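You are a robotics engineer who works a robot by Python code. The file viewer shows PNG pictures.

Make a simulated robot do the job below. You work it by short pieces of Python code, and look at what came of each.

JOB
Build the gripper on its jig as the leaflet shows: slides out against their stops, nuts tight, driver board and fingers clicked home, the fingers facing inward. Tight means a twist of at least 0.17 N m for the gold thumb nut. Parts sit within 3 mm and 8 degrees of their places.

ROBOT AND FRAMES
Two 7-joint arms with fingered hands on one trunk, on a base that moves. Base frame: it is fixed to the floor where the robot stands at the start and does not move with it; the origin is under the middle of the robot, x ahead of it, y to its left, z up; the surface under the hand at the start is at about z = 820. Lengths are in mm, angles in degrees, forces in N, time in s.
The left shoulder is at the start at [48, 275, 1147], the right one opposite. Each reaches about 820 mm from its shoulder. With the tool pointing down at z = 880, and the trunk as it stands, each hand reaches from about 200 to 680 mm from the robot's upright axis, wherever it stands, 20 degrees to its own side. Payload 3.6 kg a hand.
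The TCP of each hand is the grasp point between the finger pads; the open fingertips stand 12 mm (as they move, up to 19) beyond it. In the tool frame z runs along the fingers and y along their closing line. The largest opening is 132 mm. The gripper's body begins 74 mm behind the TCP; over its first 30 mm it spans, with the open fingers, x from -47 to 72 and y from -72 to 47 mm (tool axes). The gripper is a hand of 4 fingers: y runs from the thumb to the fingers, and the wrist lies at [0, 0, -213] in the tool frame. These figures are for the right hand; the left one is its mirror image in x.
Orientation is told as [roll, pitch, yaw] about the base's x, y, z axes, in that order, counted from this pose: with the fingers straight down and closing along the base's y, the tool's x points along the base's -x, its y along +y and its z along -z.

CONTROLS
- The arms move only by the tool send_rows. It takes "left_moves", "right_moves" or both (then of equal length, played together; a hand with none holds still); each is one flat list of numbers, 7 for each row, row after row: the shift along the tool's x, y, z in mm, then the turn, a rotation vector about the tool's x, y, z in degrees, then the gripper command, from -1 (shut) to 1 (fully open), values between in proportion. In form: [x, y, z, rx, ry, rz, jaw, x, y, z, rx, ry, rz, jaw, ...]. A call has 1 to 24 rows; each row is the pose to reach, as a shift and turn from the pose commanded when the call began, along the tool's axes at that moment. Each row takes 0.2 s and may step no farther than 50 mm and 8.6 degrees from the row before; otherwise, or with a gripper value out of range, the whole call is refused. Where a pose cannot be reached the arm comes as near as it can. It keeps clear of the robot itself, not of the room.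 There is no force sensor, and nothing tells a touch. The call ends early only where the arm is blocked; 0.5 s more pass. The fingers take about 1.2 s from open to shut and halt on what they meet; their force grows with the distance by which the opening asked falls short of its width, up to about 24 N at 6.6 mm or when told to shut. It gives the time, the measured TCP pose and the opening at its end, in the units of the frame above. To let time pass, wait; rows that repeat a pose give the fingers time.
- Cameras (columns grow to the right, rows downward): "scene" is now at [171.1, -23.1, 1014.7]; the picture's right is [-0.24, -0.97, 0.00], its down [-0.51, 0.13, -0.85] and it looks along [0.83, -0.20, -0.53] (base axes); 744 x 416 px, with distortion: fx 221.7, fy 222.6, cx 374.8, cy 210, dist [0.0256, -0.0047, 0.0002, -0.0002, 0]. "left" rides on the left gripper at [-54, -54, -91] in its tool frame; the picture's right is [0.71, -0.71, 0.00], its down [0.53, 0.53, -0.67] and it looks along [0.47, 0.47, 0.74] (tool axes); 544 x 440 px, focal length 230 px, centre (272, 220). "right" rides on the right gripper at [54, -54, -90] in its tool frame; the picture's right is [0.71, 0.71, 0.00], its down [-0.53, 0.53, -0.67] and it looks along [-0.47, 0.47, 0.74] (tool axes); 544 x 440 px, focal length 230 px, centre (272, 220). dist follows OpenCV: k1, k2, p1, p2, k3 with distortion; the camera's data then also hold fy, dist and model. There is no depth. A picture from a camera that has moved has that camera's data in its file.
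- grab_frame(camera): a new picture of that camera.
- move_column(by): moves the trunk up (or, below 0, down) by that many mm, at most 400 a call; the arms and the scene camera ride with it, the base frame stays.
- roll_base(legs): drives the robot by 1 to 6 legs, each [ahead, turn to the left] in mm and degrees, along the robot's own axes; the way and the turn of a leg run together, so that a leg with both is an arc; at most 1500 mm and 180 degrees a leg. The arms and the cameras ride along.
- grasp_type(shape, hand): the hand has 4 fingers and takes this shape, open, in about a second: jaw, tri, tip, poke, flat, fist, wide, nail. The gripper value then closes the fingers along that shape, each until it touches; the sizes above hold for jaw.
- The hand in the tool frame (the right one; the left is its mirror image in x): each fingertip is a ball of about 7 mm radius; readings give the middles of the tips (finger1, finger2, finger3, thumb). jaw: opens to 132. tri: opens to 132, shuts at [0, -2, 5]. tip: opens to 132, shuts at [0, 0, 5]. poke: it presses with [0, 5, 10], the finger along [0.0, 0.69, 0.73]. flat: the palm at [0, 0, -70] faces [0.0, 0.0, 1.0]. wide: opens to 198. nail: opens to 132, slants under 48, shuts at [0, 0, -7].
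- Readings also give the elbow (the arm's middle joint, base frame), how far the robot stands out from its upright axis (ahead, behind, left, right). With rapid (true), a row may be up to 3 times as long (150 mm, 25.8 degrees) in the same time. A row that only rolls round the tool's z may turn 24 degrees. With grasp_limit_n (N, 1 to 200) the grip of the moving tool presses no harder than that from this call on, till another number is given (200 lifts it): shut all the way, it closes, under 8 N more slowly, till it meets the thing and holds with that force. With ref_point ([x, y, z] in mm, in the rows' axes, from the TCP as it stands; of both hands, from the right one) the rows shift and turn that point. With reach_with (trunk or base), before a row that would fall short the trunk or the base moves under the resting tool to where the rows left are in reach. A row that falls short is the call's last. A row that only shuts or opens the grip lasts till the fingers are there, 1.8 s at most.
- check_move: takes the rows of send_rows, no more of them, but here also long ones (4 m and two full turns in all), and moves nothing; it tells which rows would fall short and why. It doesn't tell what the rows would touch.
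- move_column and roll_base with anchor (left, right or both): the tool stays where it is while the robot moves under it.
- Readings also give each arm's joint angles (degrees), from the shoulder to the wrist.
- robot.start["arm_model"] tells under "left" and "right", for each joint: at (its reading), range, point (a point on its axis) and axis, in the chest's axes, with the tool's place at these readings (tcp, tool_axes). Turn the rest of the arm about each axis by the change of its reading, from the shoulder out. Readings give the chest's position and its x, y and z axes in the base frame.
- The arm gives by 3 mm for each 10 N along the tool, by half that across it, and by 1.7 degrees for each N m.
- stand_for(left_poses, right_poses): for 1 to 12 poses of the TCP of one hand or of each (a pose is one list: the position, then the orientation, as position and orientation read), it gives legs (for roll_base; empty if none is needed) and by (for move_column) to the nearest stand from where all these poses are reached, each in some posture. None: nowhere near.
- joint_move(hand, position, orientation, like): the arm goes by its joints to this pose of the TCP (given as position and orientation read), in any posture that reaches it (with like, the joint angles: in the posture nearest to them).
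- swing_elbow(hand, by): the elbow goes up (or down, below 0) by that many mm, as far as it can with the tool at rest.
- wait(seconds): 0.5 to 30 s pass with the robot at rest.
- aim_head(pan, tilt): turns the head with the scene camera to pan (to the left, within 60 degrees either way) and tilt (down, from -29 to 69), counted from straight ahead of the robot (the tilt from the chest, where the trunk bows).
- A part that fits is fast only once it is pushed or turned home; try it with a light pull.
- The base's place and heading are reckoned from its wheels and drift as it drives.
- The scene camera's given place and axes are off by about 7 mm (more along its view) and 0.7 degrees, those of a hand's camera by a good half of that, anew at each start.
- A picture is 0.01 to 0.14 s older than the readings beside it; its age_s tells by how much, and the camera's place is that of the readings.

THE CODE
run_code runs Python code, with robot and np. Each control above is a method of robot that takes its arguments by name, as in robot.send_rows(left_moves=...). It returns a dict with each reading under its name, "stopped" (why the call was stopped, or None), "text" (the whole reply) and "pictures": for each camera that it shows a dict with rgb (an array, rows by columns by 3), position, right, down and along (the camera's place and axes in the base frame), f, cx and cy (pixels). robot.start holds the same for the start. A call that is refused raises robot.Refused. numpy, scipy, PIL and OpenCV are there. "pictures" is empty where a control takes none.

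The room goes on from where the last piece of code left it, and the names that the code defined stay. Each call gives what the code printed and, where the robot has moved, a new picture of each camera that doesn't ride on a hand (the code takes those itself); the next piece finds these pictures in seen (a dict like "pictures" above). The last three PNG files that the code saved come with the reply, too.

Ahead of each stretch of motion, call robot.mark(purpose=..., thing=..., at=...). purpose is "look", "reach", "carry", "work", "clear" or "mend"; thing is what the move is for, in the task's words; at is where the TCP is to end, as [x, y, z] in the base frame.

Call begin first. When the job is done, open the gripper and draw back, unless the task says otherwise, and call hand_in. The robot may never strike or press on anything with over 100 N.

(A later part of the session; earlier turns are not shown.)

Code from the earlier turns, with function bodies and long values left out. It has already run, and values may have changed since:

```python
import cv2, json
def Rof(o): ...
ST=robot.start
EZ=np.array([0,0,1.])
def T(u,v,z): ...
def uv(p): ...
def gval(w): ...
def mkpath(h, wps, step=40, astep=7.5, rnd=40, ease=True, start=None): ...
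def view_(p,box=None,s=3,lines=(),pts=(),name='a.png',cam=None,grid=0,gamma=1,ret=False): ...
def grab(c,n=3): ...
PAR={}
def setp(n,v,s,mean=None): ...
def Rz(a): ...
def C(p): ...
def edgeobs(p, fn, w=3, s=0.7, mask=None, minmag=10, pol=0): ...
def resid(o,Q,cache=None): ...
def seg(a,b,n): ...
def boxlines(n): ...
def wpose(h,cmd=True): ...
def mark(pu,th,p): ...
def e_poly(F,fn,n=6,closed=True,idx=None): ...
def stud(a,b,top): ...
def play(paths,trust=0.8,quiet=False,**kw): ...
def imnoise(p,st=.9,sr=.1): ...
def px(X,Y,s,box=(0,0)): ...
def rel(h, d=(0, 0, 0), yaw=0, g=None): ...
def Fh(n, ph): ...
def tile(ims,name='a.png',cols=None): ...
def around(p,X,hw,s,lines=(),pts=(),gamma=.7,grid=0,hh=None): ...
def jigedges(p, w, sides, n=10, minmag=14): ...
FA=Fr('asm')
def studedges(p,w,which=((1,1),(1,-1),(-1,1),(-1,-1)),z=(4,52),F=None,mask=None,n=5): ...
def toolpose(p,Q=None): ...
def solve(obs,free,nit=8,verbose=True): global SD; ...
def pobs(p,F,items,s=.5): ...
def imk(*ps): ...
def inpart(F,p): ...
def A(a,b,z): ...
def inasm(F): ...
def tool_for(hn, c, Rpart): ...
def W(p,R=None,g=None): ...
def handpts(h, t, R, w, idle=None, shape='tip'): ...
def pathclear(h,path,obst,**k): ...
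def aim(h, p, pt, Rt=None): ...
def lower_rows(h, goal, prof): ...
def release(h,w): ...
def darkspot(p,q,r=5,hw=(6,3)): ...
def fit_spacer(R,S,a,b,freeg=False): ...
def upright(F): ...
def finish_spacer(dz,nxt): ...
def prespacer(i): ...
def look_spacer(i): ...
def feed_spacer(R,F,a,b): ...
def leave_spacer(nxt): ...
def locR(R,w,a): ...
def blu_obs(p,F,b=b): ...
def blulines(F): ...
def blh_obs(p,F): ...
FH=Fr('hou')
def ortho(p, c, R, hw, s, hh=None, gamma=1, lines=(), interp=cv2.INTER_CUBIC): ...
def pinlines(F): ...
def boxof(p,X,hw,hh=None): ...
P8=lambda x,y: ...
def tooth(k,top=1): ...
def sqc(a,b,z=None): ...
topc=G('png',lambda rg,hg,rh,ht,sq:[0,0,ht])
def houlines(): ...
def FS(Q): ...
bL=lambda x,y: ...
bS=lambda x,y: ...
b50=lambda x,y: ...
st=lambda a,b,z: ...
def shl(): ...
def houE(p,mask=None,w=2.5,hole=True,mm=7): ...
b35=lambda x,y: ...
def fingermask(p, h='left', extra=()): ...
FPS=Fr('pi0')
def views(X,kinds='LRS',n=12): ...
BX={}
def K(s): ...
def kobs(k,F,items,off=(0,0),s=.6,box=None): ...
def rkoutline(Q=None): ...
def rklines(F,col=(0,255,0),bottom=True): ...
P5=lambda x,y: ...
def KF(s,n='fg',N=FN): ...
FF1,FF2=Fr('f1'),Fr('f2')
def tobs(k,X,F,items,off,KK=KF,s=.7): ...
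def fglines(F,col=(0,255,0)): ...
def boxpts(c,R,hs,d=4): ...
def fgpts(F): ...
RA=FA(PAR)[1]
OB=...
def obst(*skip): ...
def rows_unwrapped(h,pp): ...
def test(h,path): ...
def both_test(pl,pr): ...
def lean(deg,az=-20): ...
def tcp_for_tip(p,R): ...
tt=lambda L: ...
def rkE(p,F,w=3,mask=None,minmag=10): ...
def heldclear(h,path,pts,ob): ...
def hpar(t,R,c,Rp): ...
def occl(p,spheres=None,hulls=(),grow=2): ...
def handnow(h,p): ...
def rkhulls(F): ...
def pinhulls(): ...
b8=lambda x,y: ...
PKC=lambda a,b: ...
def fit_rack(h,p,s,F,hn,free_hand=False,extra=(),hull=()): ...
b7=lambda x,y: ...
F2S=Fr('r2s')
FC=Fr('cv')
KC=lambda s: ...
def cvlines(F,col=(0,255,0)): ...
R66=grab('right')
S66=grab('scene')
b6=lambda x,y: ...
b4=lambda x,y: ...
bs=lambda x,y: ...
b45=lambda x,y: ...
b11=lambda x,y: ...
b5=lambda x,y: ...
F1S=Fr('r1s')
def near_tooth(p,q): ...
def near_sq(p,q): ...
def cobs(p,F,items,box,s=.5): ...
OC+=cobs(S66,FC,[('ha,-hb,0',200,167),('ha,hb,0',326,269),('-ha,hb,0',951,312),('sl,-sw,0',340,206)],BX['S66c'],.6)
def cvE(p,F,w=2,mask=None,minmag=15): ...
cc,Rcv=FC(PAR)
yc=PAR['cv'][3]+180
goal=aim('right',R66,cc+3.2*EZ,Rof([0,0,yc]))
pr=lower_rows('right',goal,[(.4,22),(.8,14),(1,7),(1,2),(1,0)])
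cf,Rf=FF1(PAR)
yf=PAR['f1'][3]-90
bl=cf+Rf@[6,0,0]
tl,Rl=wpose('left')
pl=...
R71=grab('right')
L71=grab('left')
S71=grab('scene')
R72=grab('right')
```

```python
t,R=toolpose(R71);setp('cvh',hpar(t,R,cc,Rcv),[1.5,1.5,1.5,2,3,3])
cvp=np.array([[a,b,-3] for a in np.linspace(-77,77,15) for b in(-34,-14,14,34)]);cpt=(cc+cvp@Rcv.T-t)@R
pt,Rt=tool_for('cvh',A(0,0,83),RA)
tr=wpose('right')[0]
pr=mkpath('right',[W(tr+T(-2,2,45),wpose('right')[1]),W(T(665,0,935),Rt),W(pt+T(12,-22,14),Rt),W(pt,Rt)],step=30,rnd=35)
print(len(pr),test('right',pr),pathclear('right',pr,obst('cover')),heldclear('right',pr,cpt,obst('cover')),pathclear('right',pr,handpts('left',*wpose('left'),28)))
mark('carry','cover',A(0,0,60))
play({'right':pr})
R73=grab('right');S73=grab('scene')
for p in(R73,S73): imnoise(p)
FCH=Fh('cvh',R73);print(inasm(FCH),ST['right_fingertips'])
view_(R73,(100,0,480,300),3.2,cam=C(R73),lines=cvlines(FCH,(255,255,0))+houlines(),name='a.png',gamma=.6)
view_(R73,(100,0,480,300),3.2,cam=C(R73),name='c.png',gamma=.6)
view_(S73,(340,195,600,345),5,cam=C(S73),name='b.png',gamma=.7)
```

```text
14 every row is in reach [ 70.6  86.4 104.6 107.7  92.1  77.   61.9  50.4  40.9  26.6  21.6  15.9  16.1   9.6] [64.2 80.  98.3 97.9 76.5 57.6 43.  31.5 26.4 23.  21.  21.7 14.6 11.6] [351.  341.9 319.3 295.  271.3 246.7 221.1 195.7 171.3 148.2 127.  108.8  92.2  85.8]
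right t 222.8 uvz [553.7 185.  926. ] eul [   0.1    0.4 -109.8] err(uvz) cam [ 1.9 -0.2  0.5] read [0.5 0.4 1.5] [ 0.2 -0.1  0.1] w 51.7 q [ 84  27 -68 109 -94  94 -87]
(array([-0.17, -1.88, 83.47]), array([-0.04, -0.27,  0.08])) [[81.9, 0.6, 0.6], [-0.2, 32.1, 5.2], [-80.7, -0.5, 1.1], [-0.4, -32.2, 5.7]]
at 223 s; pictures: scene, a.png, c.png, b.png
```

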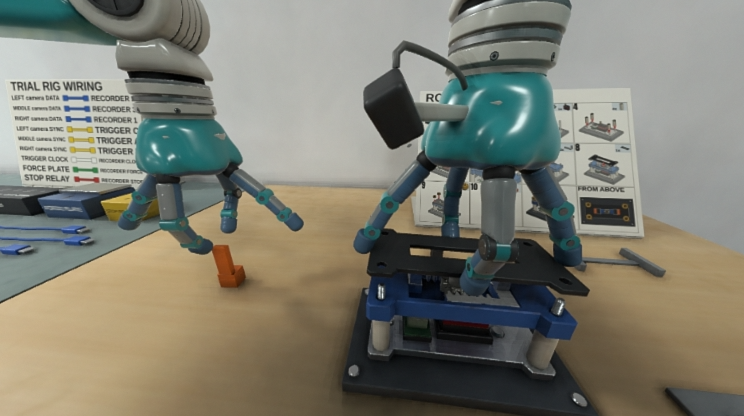

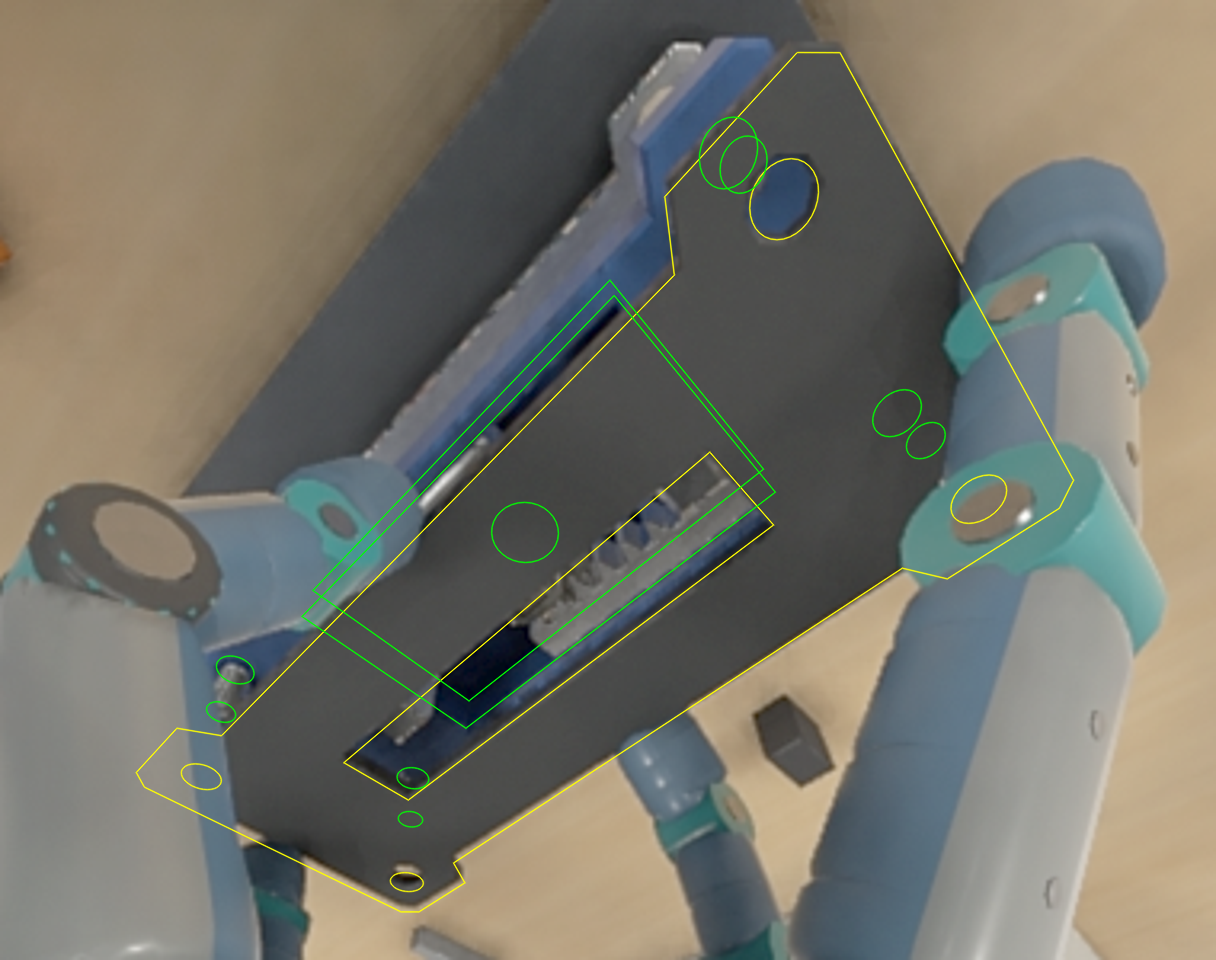

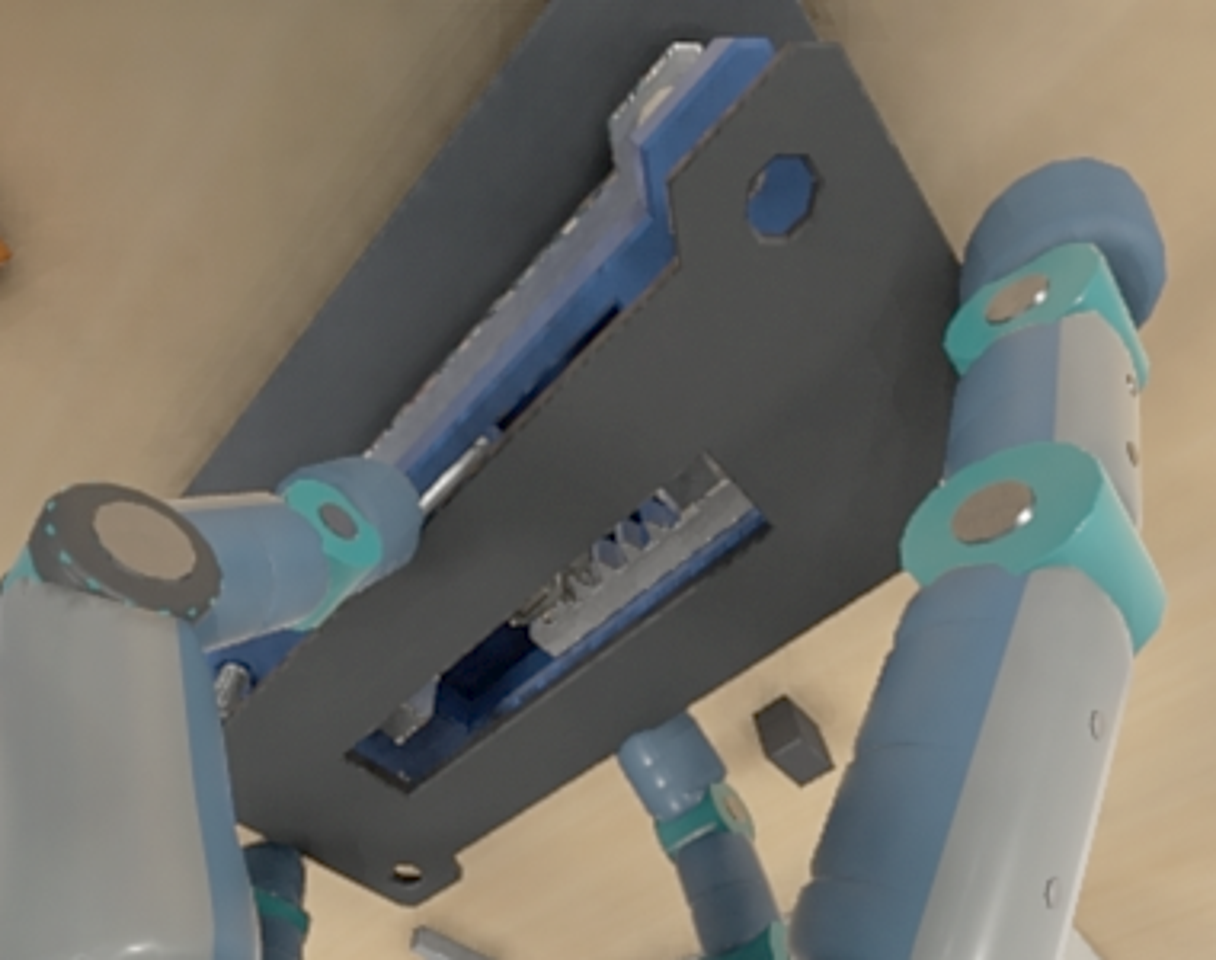

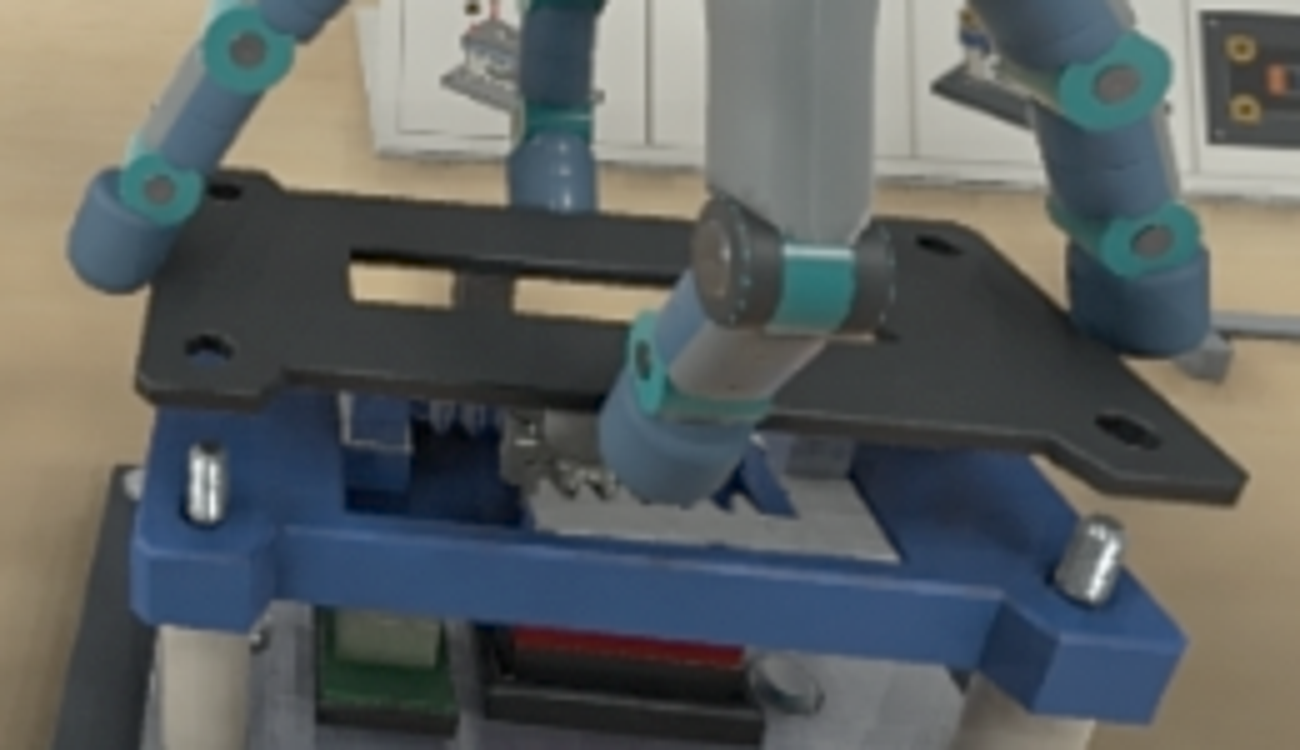

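```python
setp('hou',PAR['hou'],[.3,.3,.2,.2,.1,.1]);setp('r1s',PAR['r1s'],[.3,.3,.2,.4]);setp('r2s',PAR['r2s'],[.3,.3,.2,.4]);setp('pi0',PAR['pi0'],[.3,.3,.2,1])
B32=((100,0),3.2);B5=((340,195),5);BX['R73']=B32;BX['S73']=B5
OC1=cobs(R73,FCH,[('ha,hb,0',784,198),('-ha,-hb,0',405,873),('sl,sw,0',706,452),('sl,-sw,0',774,527),('-sl,-sw,0',410,793),('-sl,sw,0',345,756)],B32)
OC1+=cobs(S73,FCH,[('ha,-hb,0',224,190),('ha,hb,0',209,348),('-ha,hb,0',1128,431),('-ha,-hb,0',937,243),('sl,-sw,0',350,248),('sl,sw,0',349,301)],B5)
OC1+=kobs('R73',F1S,[('xe,yb,h',553,659)])+pobs(S73,FH,[(PKC(1,1),px(344,510,5,B5[0])),(PKC(-1,1),px(903,567,5,B5[0]))],.6)
fr=['cvh']+imk(R73,S73);solve(OC1,fr,verbose=False);print(inasm(FCH))
def cvhull(F): c,R=F(PAR);return [c+np.array([[a*77,b*34.5,z] for a in(1,-1) for b in(1,-1) for z in(0,-3)])@R.T]
def cover_edges(p,s,F,w=2):
    HS=handnow('right',p);m=occl(p,HS[:-5],(),3);ms=occl(s,HS,(),2);mc=m|occl(p,None,cvhull(F),2);msc=ms|occl(s,None,cvhull(F),2)
    E=cvE(p,F,w,m,10)+cvE(s,F,w,ms,12)+studedges(s,2,which=((1,1),(-1,1)),z=(56,63),n=4,mask=msc)+jigedges(s,2,[(1,.3,1),(2,0,.45)])
    def je(sd,lo,hi,top):
        def fn(Q,t):
            x,y,yaw,L,W_,zt=Q['jig'];Z=Rz(yaw);c=np.array([x,y,0]);cs=[c+Z@np.array([a*W_/2,b*L/2,0]) for a,b in((1,-1),(1,1),(-1,1),(-1,-1))]
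            a,b=cs[sd],cs[(sd+1)%4];z=Q['table'][0] if np.cross(b-a,EZ)@(t-a)>0 else zt
            return seg(a+(b-a)*lo+z*EZ,a+(b-a)*hi+z*EZ,14)
        return edgeobs(p,fn,w+1,mask=mc,minmag=14)
    return E+[je(2,0,1,1),je(1,0,1,1)]
for it in range(2):
    EC1=cover_edges(R73,S73,FCH);solve(OC1+EC1,fr,verbose=it==1)
print([np.round(resid(x,PAR),1).tolist() for x in OC1],[len(e.U) for e in EC1]);print(inasm(FCH),[PAR[k].round(2) for k in imk(R73,S73)])
view_(R73,(100,0,480,300),3,cam=C(R73),lines=cvlines(FCH,(255,255,0))+houlines()+boxlines('jig')+rklines(F1S,(255,0,255),False),name='a.png',gamma=.6)
```

```text
(array([ 0.27, -1.17, 83.19]), array([-0.72, -1.74,  0.2 ]))
cvh [ -0.72  -0.25   3.48 179.87   0.68   1.23] +- [0.08 0.14 0.23 0.13 0.32 0.19]
[[-0.2, -0.2], [0.1, 0.7], [0.7, -0.2], [-0.4, -0.5], [-1.1, 0.4], [-0.8, -0.0], [0.2, 0.2], [-0.2, 0.1], [-0.2, 0.1], [0.1, 0.6], [-0.6, -0.1], [0.5, -0.9], [0.7, -1.8], [-0.1, 0.9], [0.9, -0.2]] [2, 3, 7, 2, 3, 2, 4, 3, 8, 8, 6, 2, 4, 0]
(array([ 0.08, -1.64, 83.33]), array([-0.8 , -1.64,  0.12])) [array([ 0.26,  0.12, -0.06, -0.03, -0.02,  0.05]), array([ 0.61, -0.7 , -0.15, -0.01, -0.01, -0.02])]
at 223 s; pictures: a.png
```

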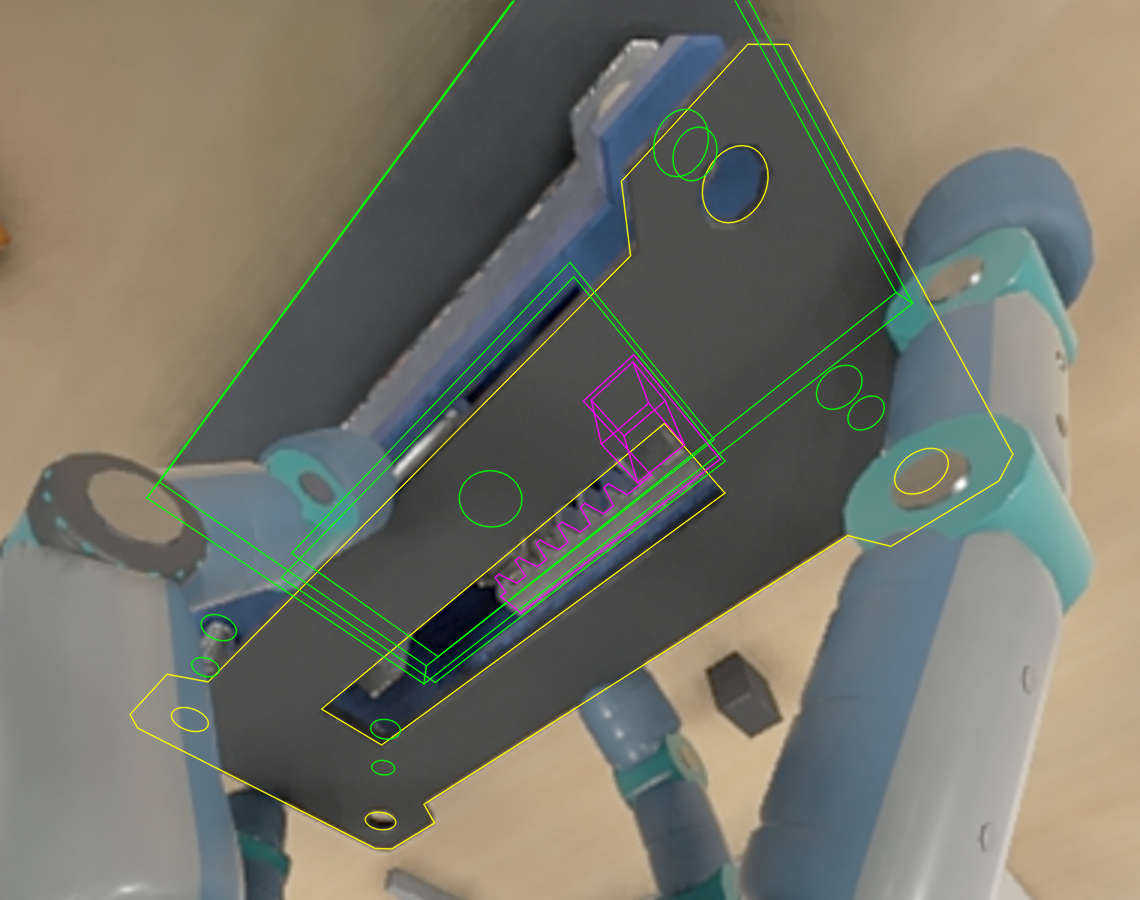

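```python
pt,Rt=tool_for('cvh',A(0,0,71.5),RA)
goal=aim('right',R73,pt,Rt)
play({'right':lower_rows('right',goal,[(.9,8.5),(1,4),(1,0)])},trust=0)
R74=grab('right');S74=grab('scene')
for p in(R74,S74): imnoise(p)
FC2=Fh('cvh',R74);print(inasm(FC2),ST['right_fingertips'])
view_(R74,(100,0,480,300),3.2,cam=C(R74),lines=cvlines(FC2,(255,255,0))+houlines(),name='a.png',gamma=.6)
view_(R74,(100,0,480,300),3.2,cam=C(R74),name='c.png',gamma=.6)
view_(S74,(340,195,600,345),5,cam=C(S74),name='b.png',gamma=.7)
```

```text
right t 223.7 uvz [550.7 185.7 913.2] eul [  -0.5   -1.4 -109.9] err(uvz) cam [-0.   0.6 -0.7] read [-0.2  0.2  0.3] [-0.1 -0.2  0. ] w 51.7 q [ 84  26 -70 108 -94  95 -87]
(array([ 0.51,  1.68, 70.55]), array([-0.16,  0.17, -0.1 ])) [[81.9, 0.6, 0.6], [-0.2, 32.1, 5.2], [-80.7, -0.5, 1.1], [-0.4, -32.2, 5.7]]
at 224 s; pictures: scene, a.png, c.png, b.png
```

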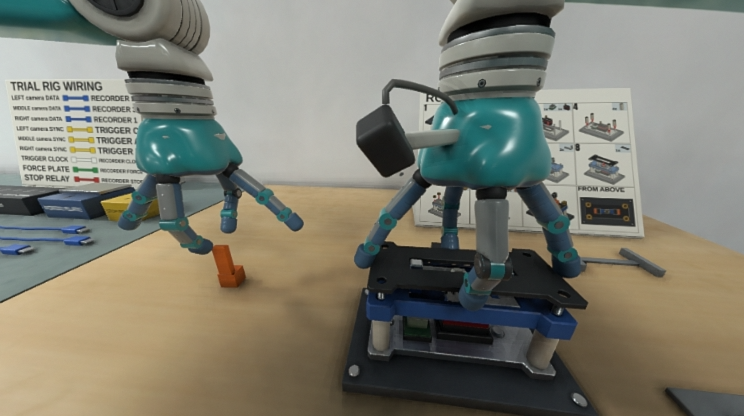

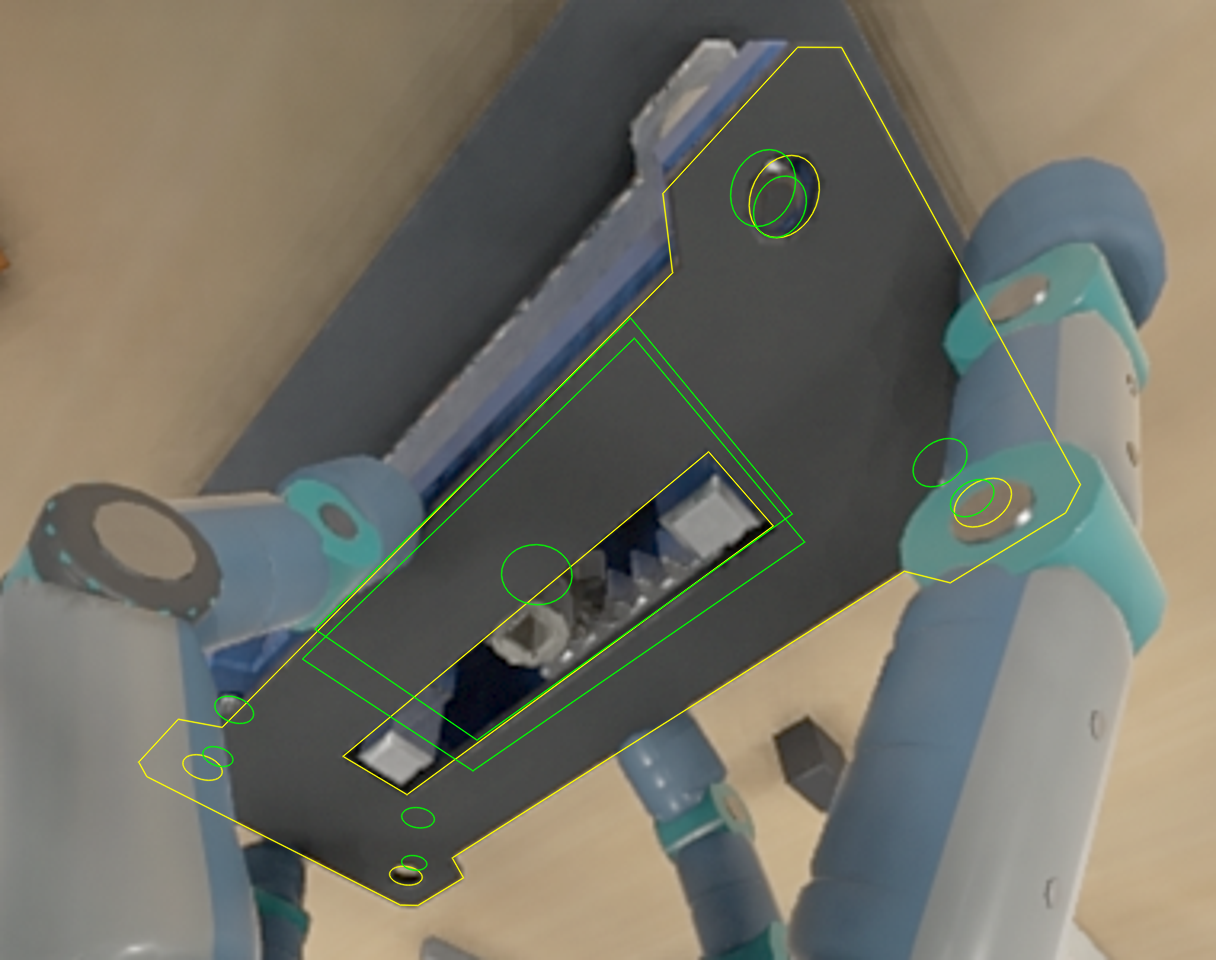

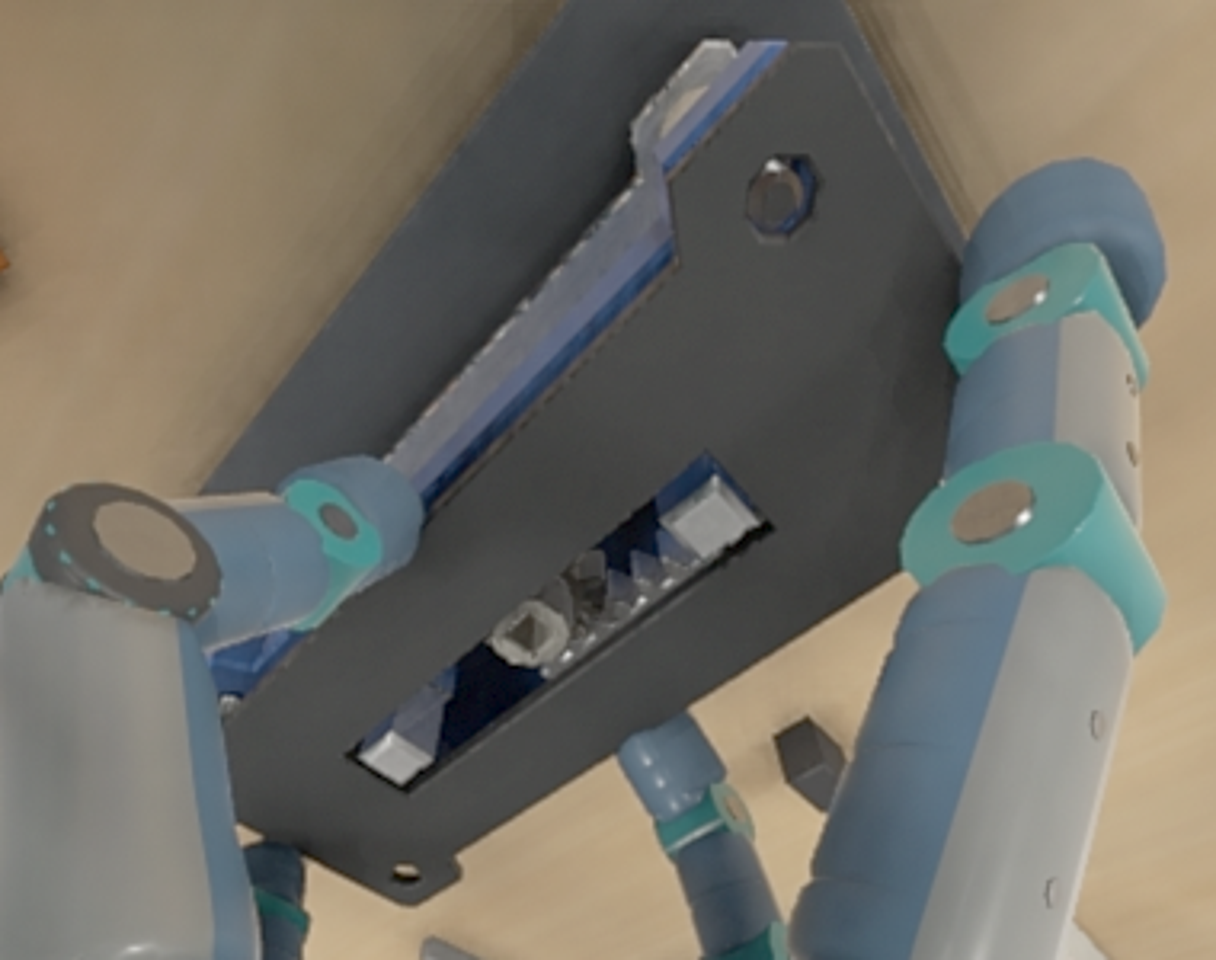

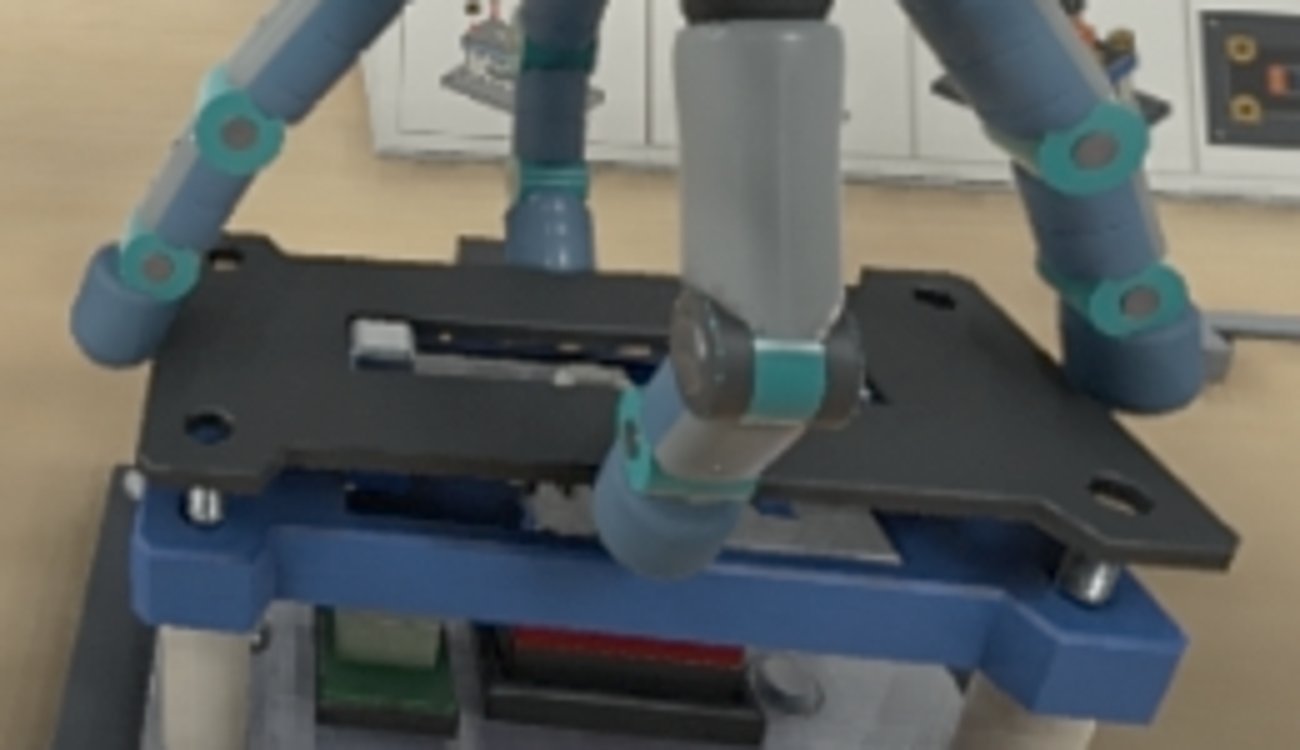

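```python
BX['R74']=B32;BX['S74']=B5;p32=lambda x,y:px(x,y,3.2,(100,0));p5=lambda x,y:px(x,y,5,B5[0])
OC2=kobs('R74',F1S,[('0,0,H',712,520)],s=.5)+kobs('R74',F2S,[('0,0,H',398,757)],s=.5)+pobs(R74,FPS,[(topc,p32(529,634))],.6)+pobs(R74,FA,[(stud(1,1,1),p32(776,197))],.8)
OC2+=cobs(S74,FC2,[('ha,-hb,0',226,258),('ha,hb,0',208,426),('-ha,hb,0',1121,496),('-ha,-hb,0',934,296),('sl,-sw,0',348,315)],B5)+kobs('S74',F1S,[('0,0,H',383,334)])+pobs(S74,FH,[(PKC(1,1),p5(344,510)),(PKC(-1,1),p5(903,567))],.6)
solve(OC2,imk(R74,S74),verbose=False);print(inasm(FC2))
for it in range(2):
    EC2=cover_edges(R74,S74,FC2)[4:];solve(OC1+EC1+OC2+EC2,['cvh']+imk(R73,S73,R74,S74),verbose=False)
print([np.round(resid(x,PAR),1).tolist() for x in OC2]);print(inasm(FC2),[PAR[k].round(2) for k in imk(R74,S74)])
```

```text
(array([-0.2 ,  1.06, 71.93]), array([-0.2 ,  0.2 , -0.11]))
[[-1.4, 0.2], [-0.9, 0.7], [0.3, -0.7], [0.2, -1.7], [-0.1, -0.1], [-0.0, 0.3], [-0.2, -0.2], [0.0, 0.4], [-0.5, -0.0], [-0.1, 0.9], [0.1, 0.8], [1.0, -0.2]]
(array([-0.17,  0.56, 71.83]), array([-0.42,  0.17, -0.1 ])) [array([ 0.62, -1.  ,  1.17, -0.03, -0.13,  0.05]), array([ 0.57, -0.36, -0.07, -0.05, -0.  ,  0.01])]
at 224 s; pictures: none, as the robot has not moved
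```

```python
c,R=FC2(PAR);t,Rt=toolpose(R74)
goal=aim('right',R74,t+(A(0,-.1,58.5)-c),None)
play({'right':lower_rows('right',goal,[(1,12),(1,9),(1,6),(1,3),(1,0)])},trust=0)
R75=grab('right');S75=grab('scene')
for p in(R75,S75): imnoise(p)
FC3=Fh('cvh',R75);print(inasm(FC3),ST['right_fingertips'])
view_(R75,(100,0,480,300),3,cam=C(R75),name='c.png',gamma=.6)
view_(S75,(340,195,600,345),5,cam=C(S75),name='b.png',gamma=.7)
```

```text
right t 225.0 uvz [552.3 185.3 901.2] eul [  -0.4   -1.4 -109.9] err(uvz) cam [0.9 0.  0.7] read [-0.2  0.4  0.3] [-0.1 -0.3 -0. ] w 51.7 q [ 82  26 -71 108 -96  94 -87]
(array([ 0.08,  0.18, 58.58]), array([-0.4 ,  0.2 , -0.18])) [[81.9, 0.6, 0.6], [-0.2, 32.1, 5.2], [-80.7, -0.5, 1.1], [-0.4, -32.2, 5.7]]
at 225 s; pictures: scene, c.png, b.png
```

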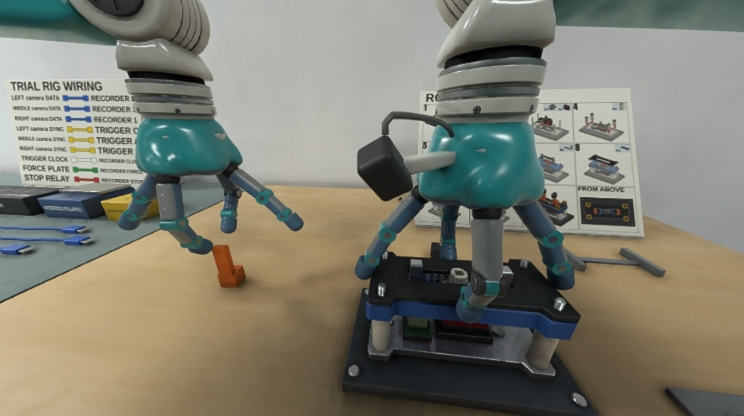

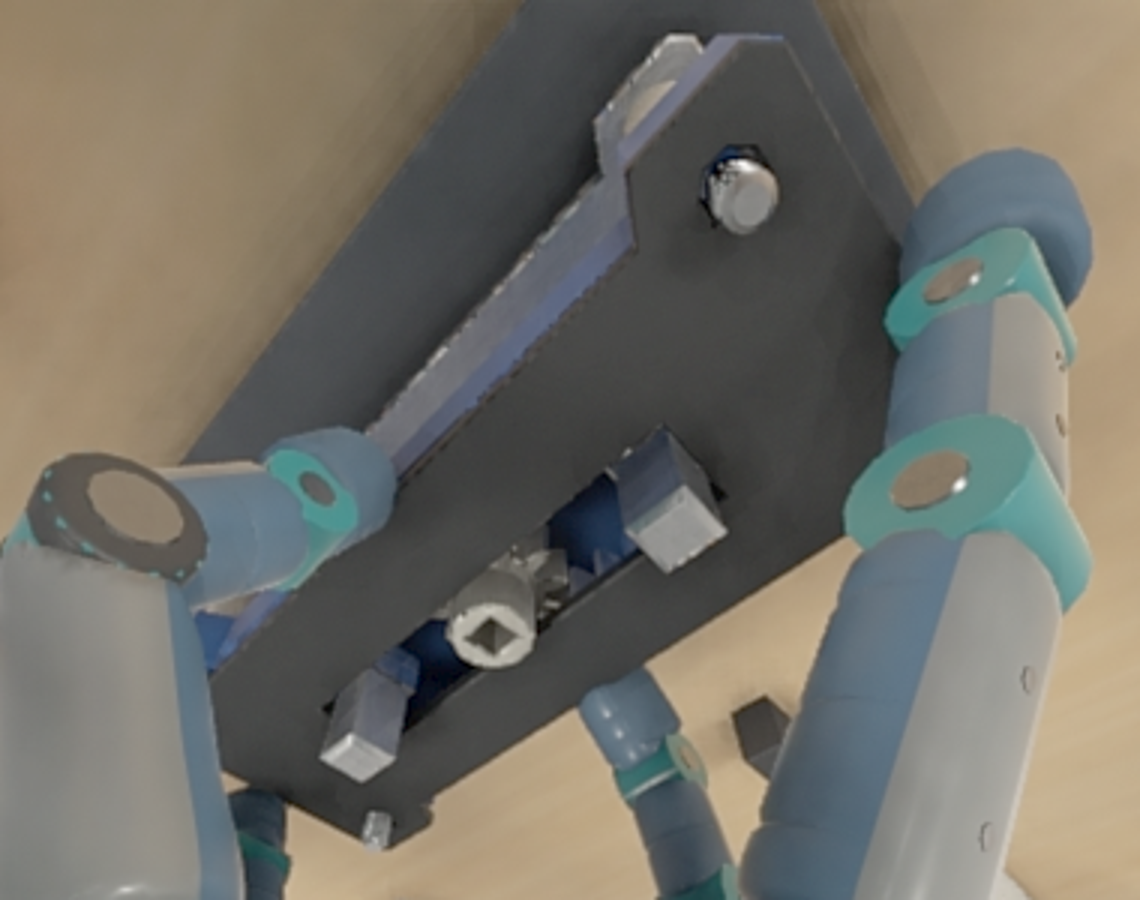

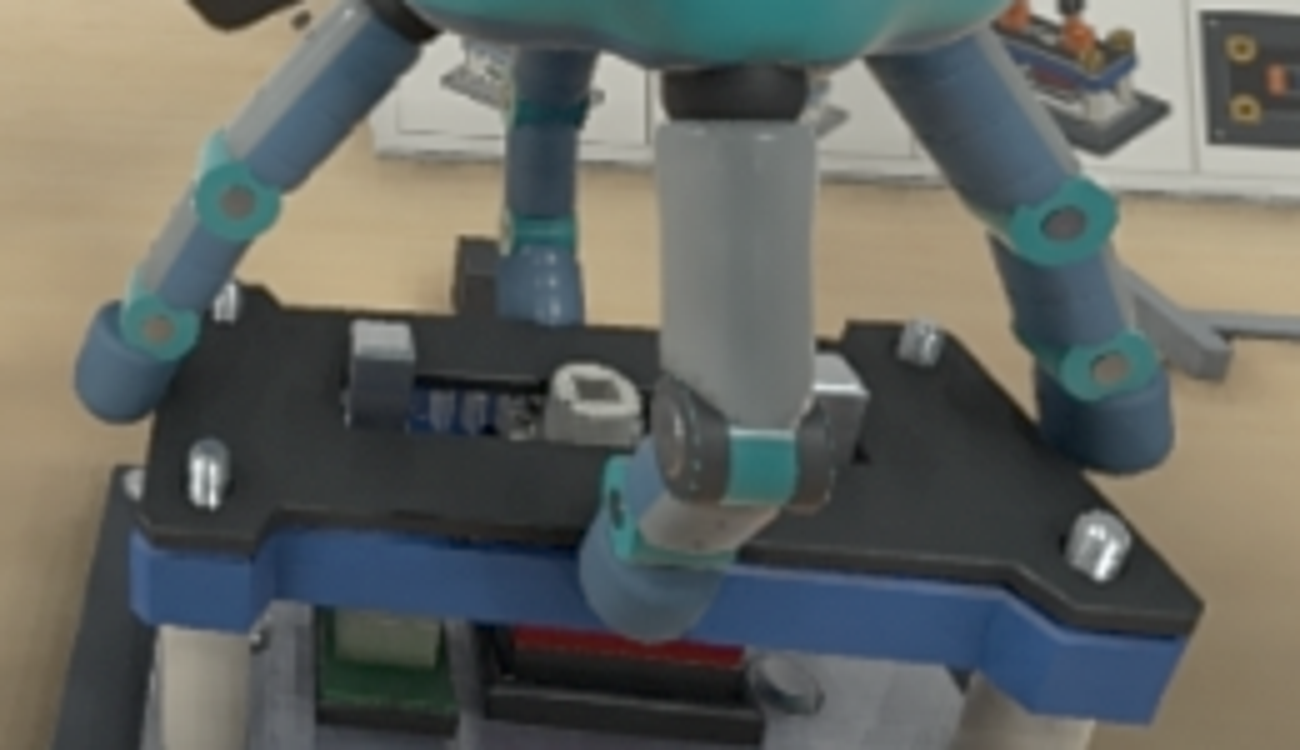

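```python
play({'right':[rel('right',(0,0,-1.4))]},trust=0)
mark('clear','cover',A(0,0,110))
release('right',70)
R76=grab('right');S76=grab('scene')
for p in(R76,S76): imnoise(p)
view_(S76,(340,195,600,345),5,cam=C(S76),name='b.png',gamma=.7)
Xn=T(466,-75,835);vn=views(Xn,n=12);print(vn)
tile([cv2.putText(around(globals()[k],Xn,110,2,gamma=.8),k,(5,20),0,.6,(255,255,0),2) for d,k in vn],'a.png',4)
```

```text
right t 225.6 uvz [549.  187.  902.9] eul [  -0.3   -2.  -110. ] err(uvz) cam [-2.3  1.6  3.8] read [1.8 0.3 5.8] [-0.7 -0.2 -0.1] w 44.7 q [ 83  25 -71 108 -96  94 -87]
opened to 74.6 t 227.5
[(124, 'R34'), (171, 'R37'), (172, 'R33'), (194, 'R39'), (227, 'R41'), (249, 'R57'), (250, 'R43'), (255, 'R23'), (256, 'R18'), (274, 'R47'), (296, 'R11'), (296, 'R4')]
at 228 s; pictures: scene, b.png, a.png
```

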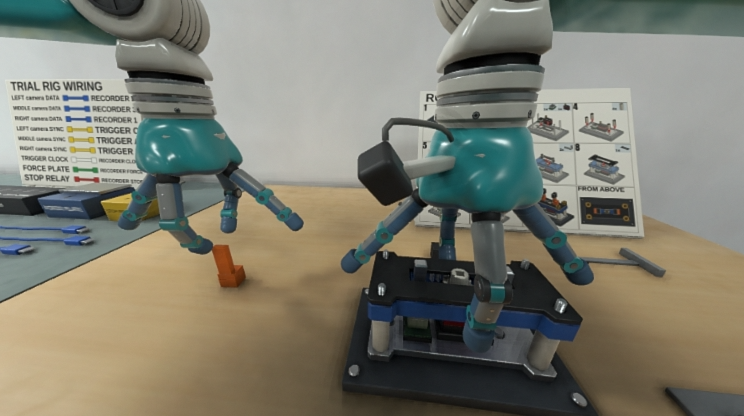

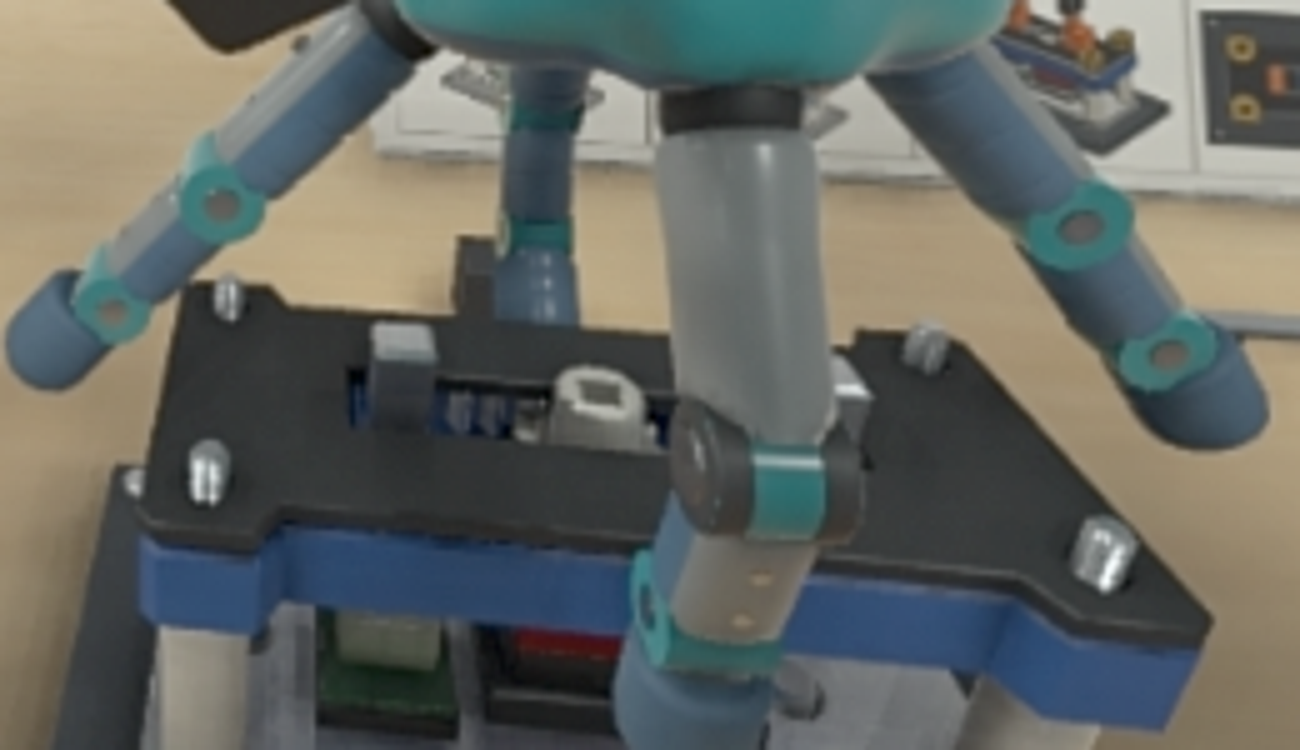

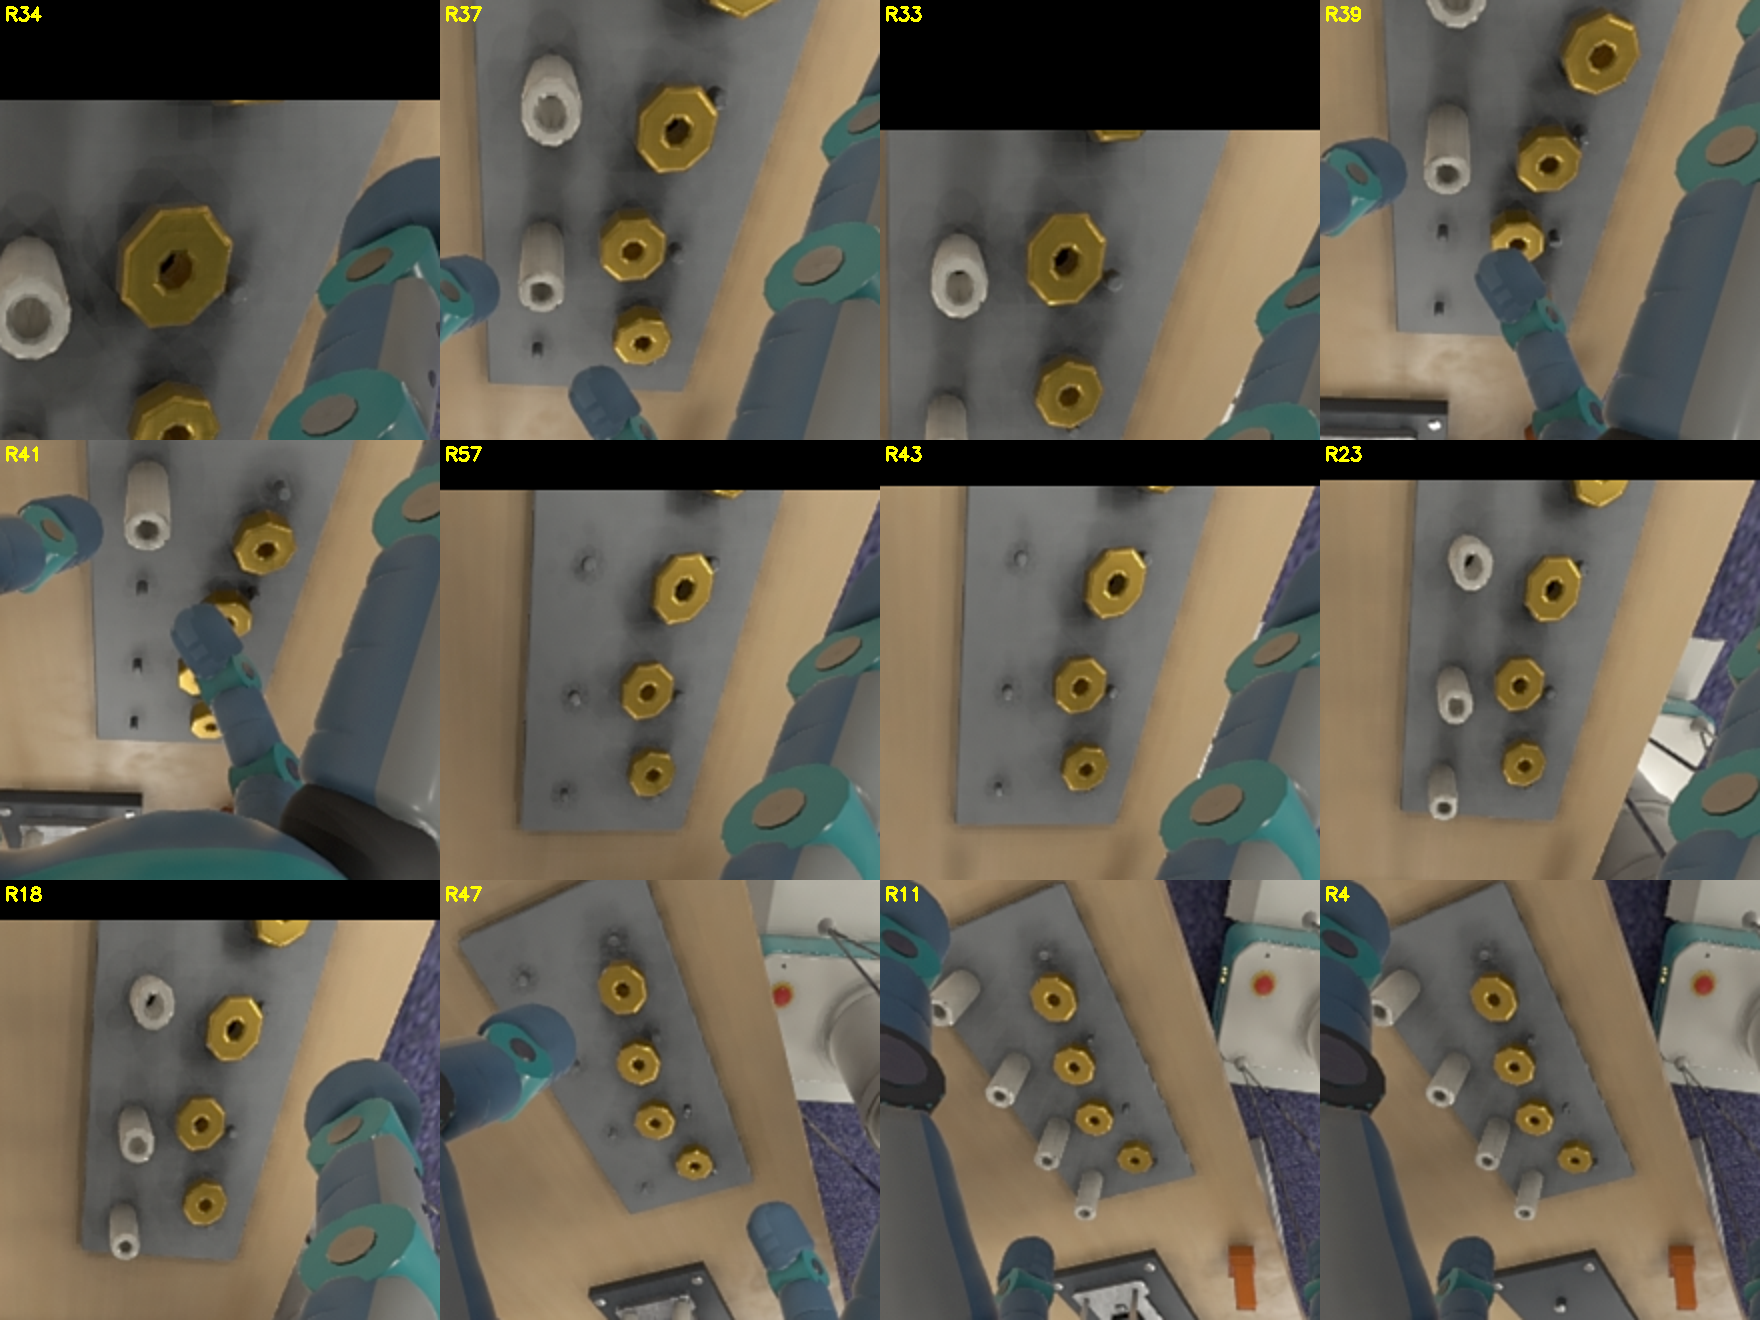

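```python
view_(R76,(100,0,480,300),3.2,cam=C(R76),name='a.png',gamma=.6)
tile([view_(p,(350,240,590,350),5,ret=True,gamma=.6) for p in(S71,S75,S76)],'b.png',1)
print(ST['right_fingertips'],ST['right_position'],uv(wpose('right',False)[0]),uv(wpose('right')[0]))
```

```text
[[94.2, 0.0, -7.6], [0.4, 33.9, 4.4], [-93.9, 0.0, -6.8], [0.1, -51.5, 5.2]] [582.7, -13.4, 899.8] [551.41 186.32 899.8 ] [551.39 185.32 899.13]
at 228 s; pictures: a.png, b.png
```

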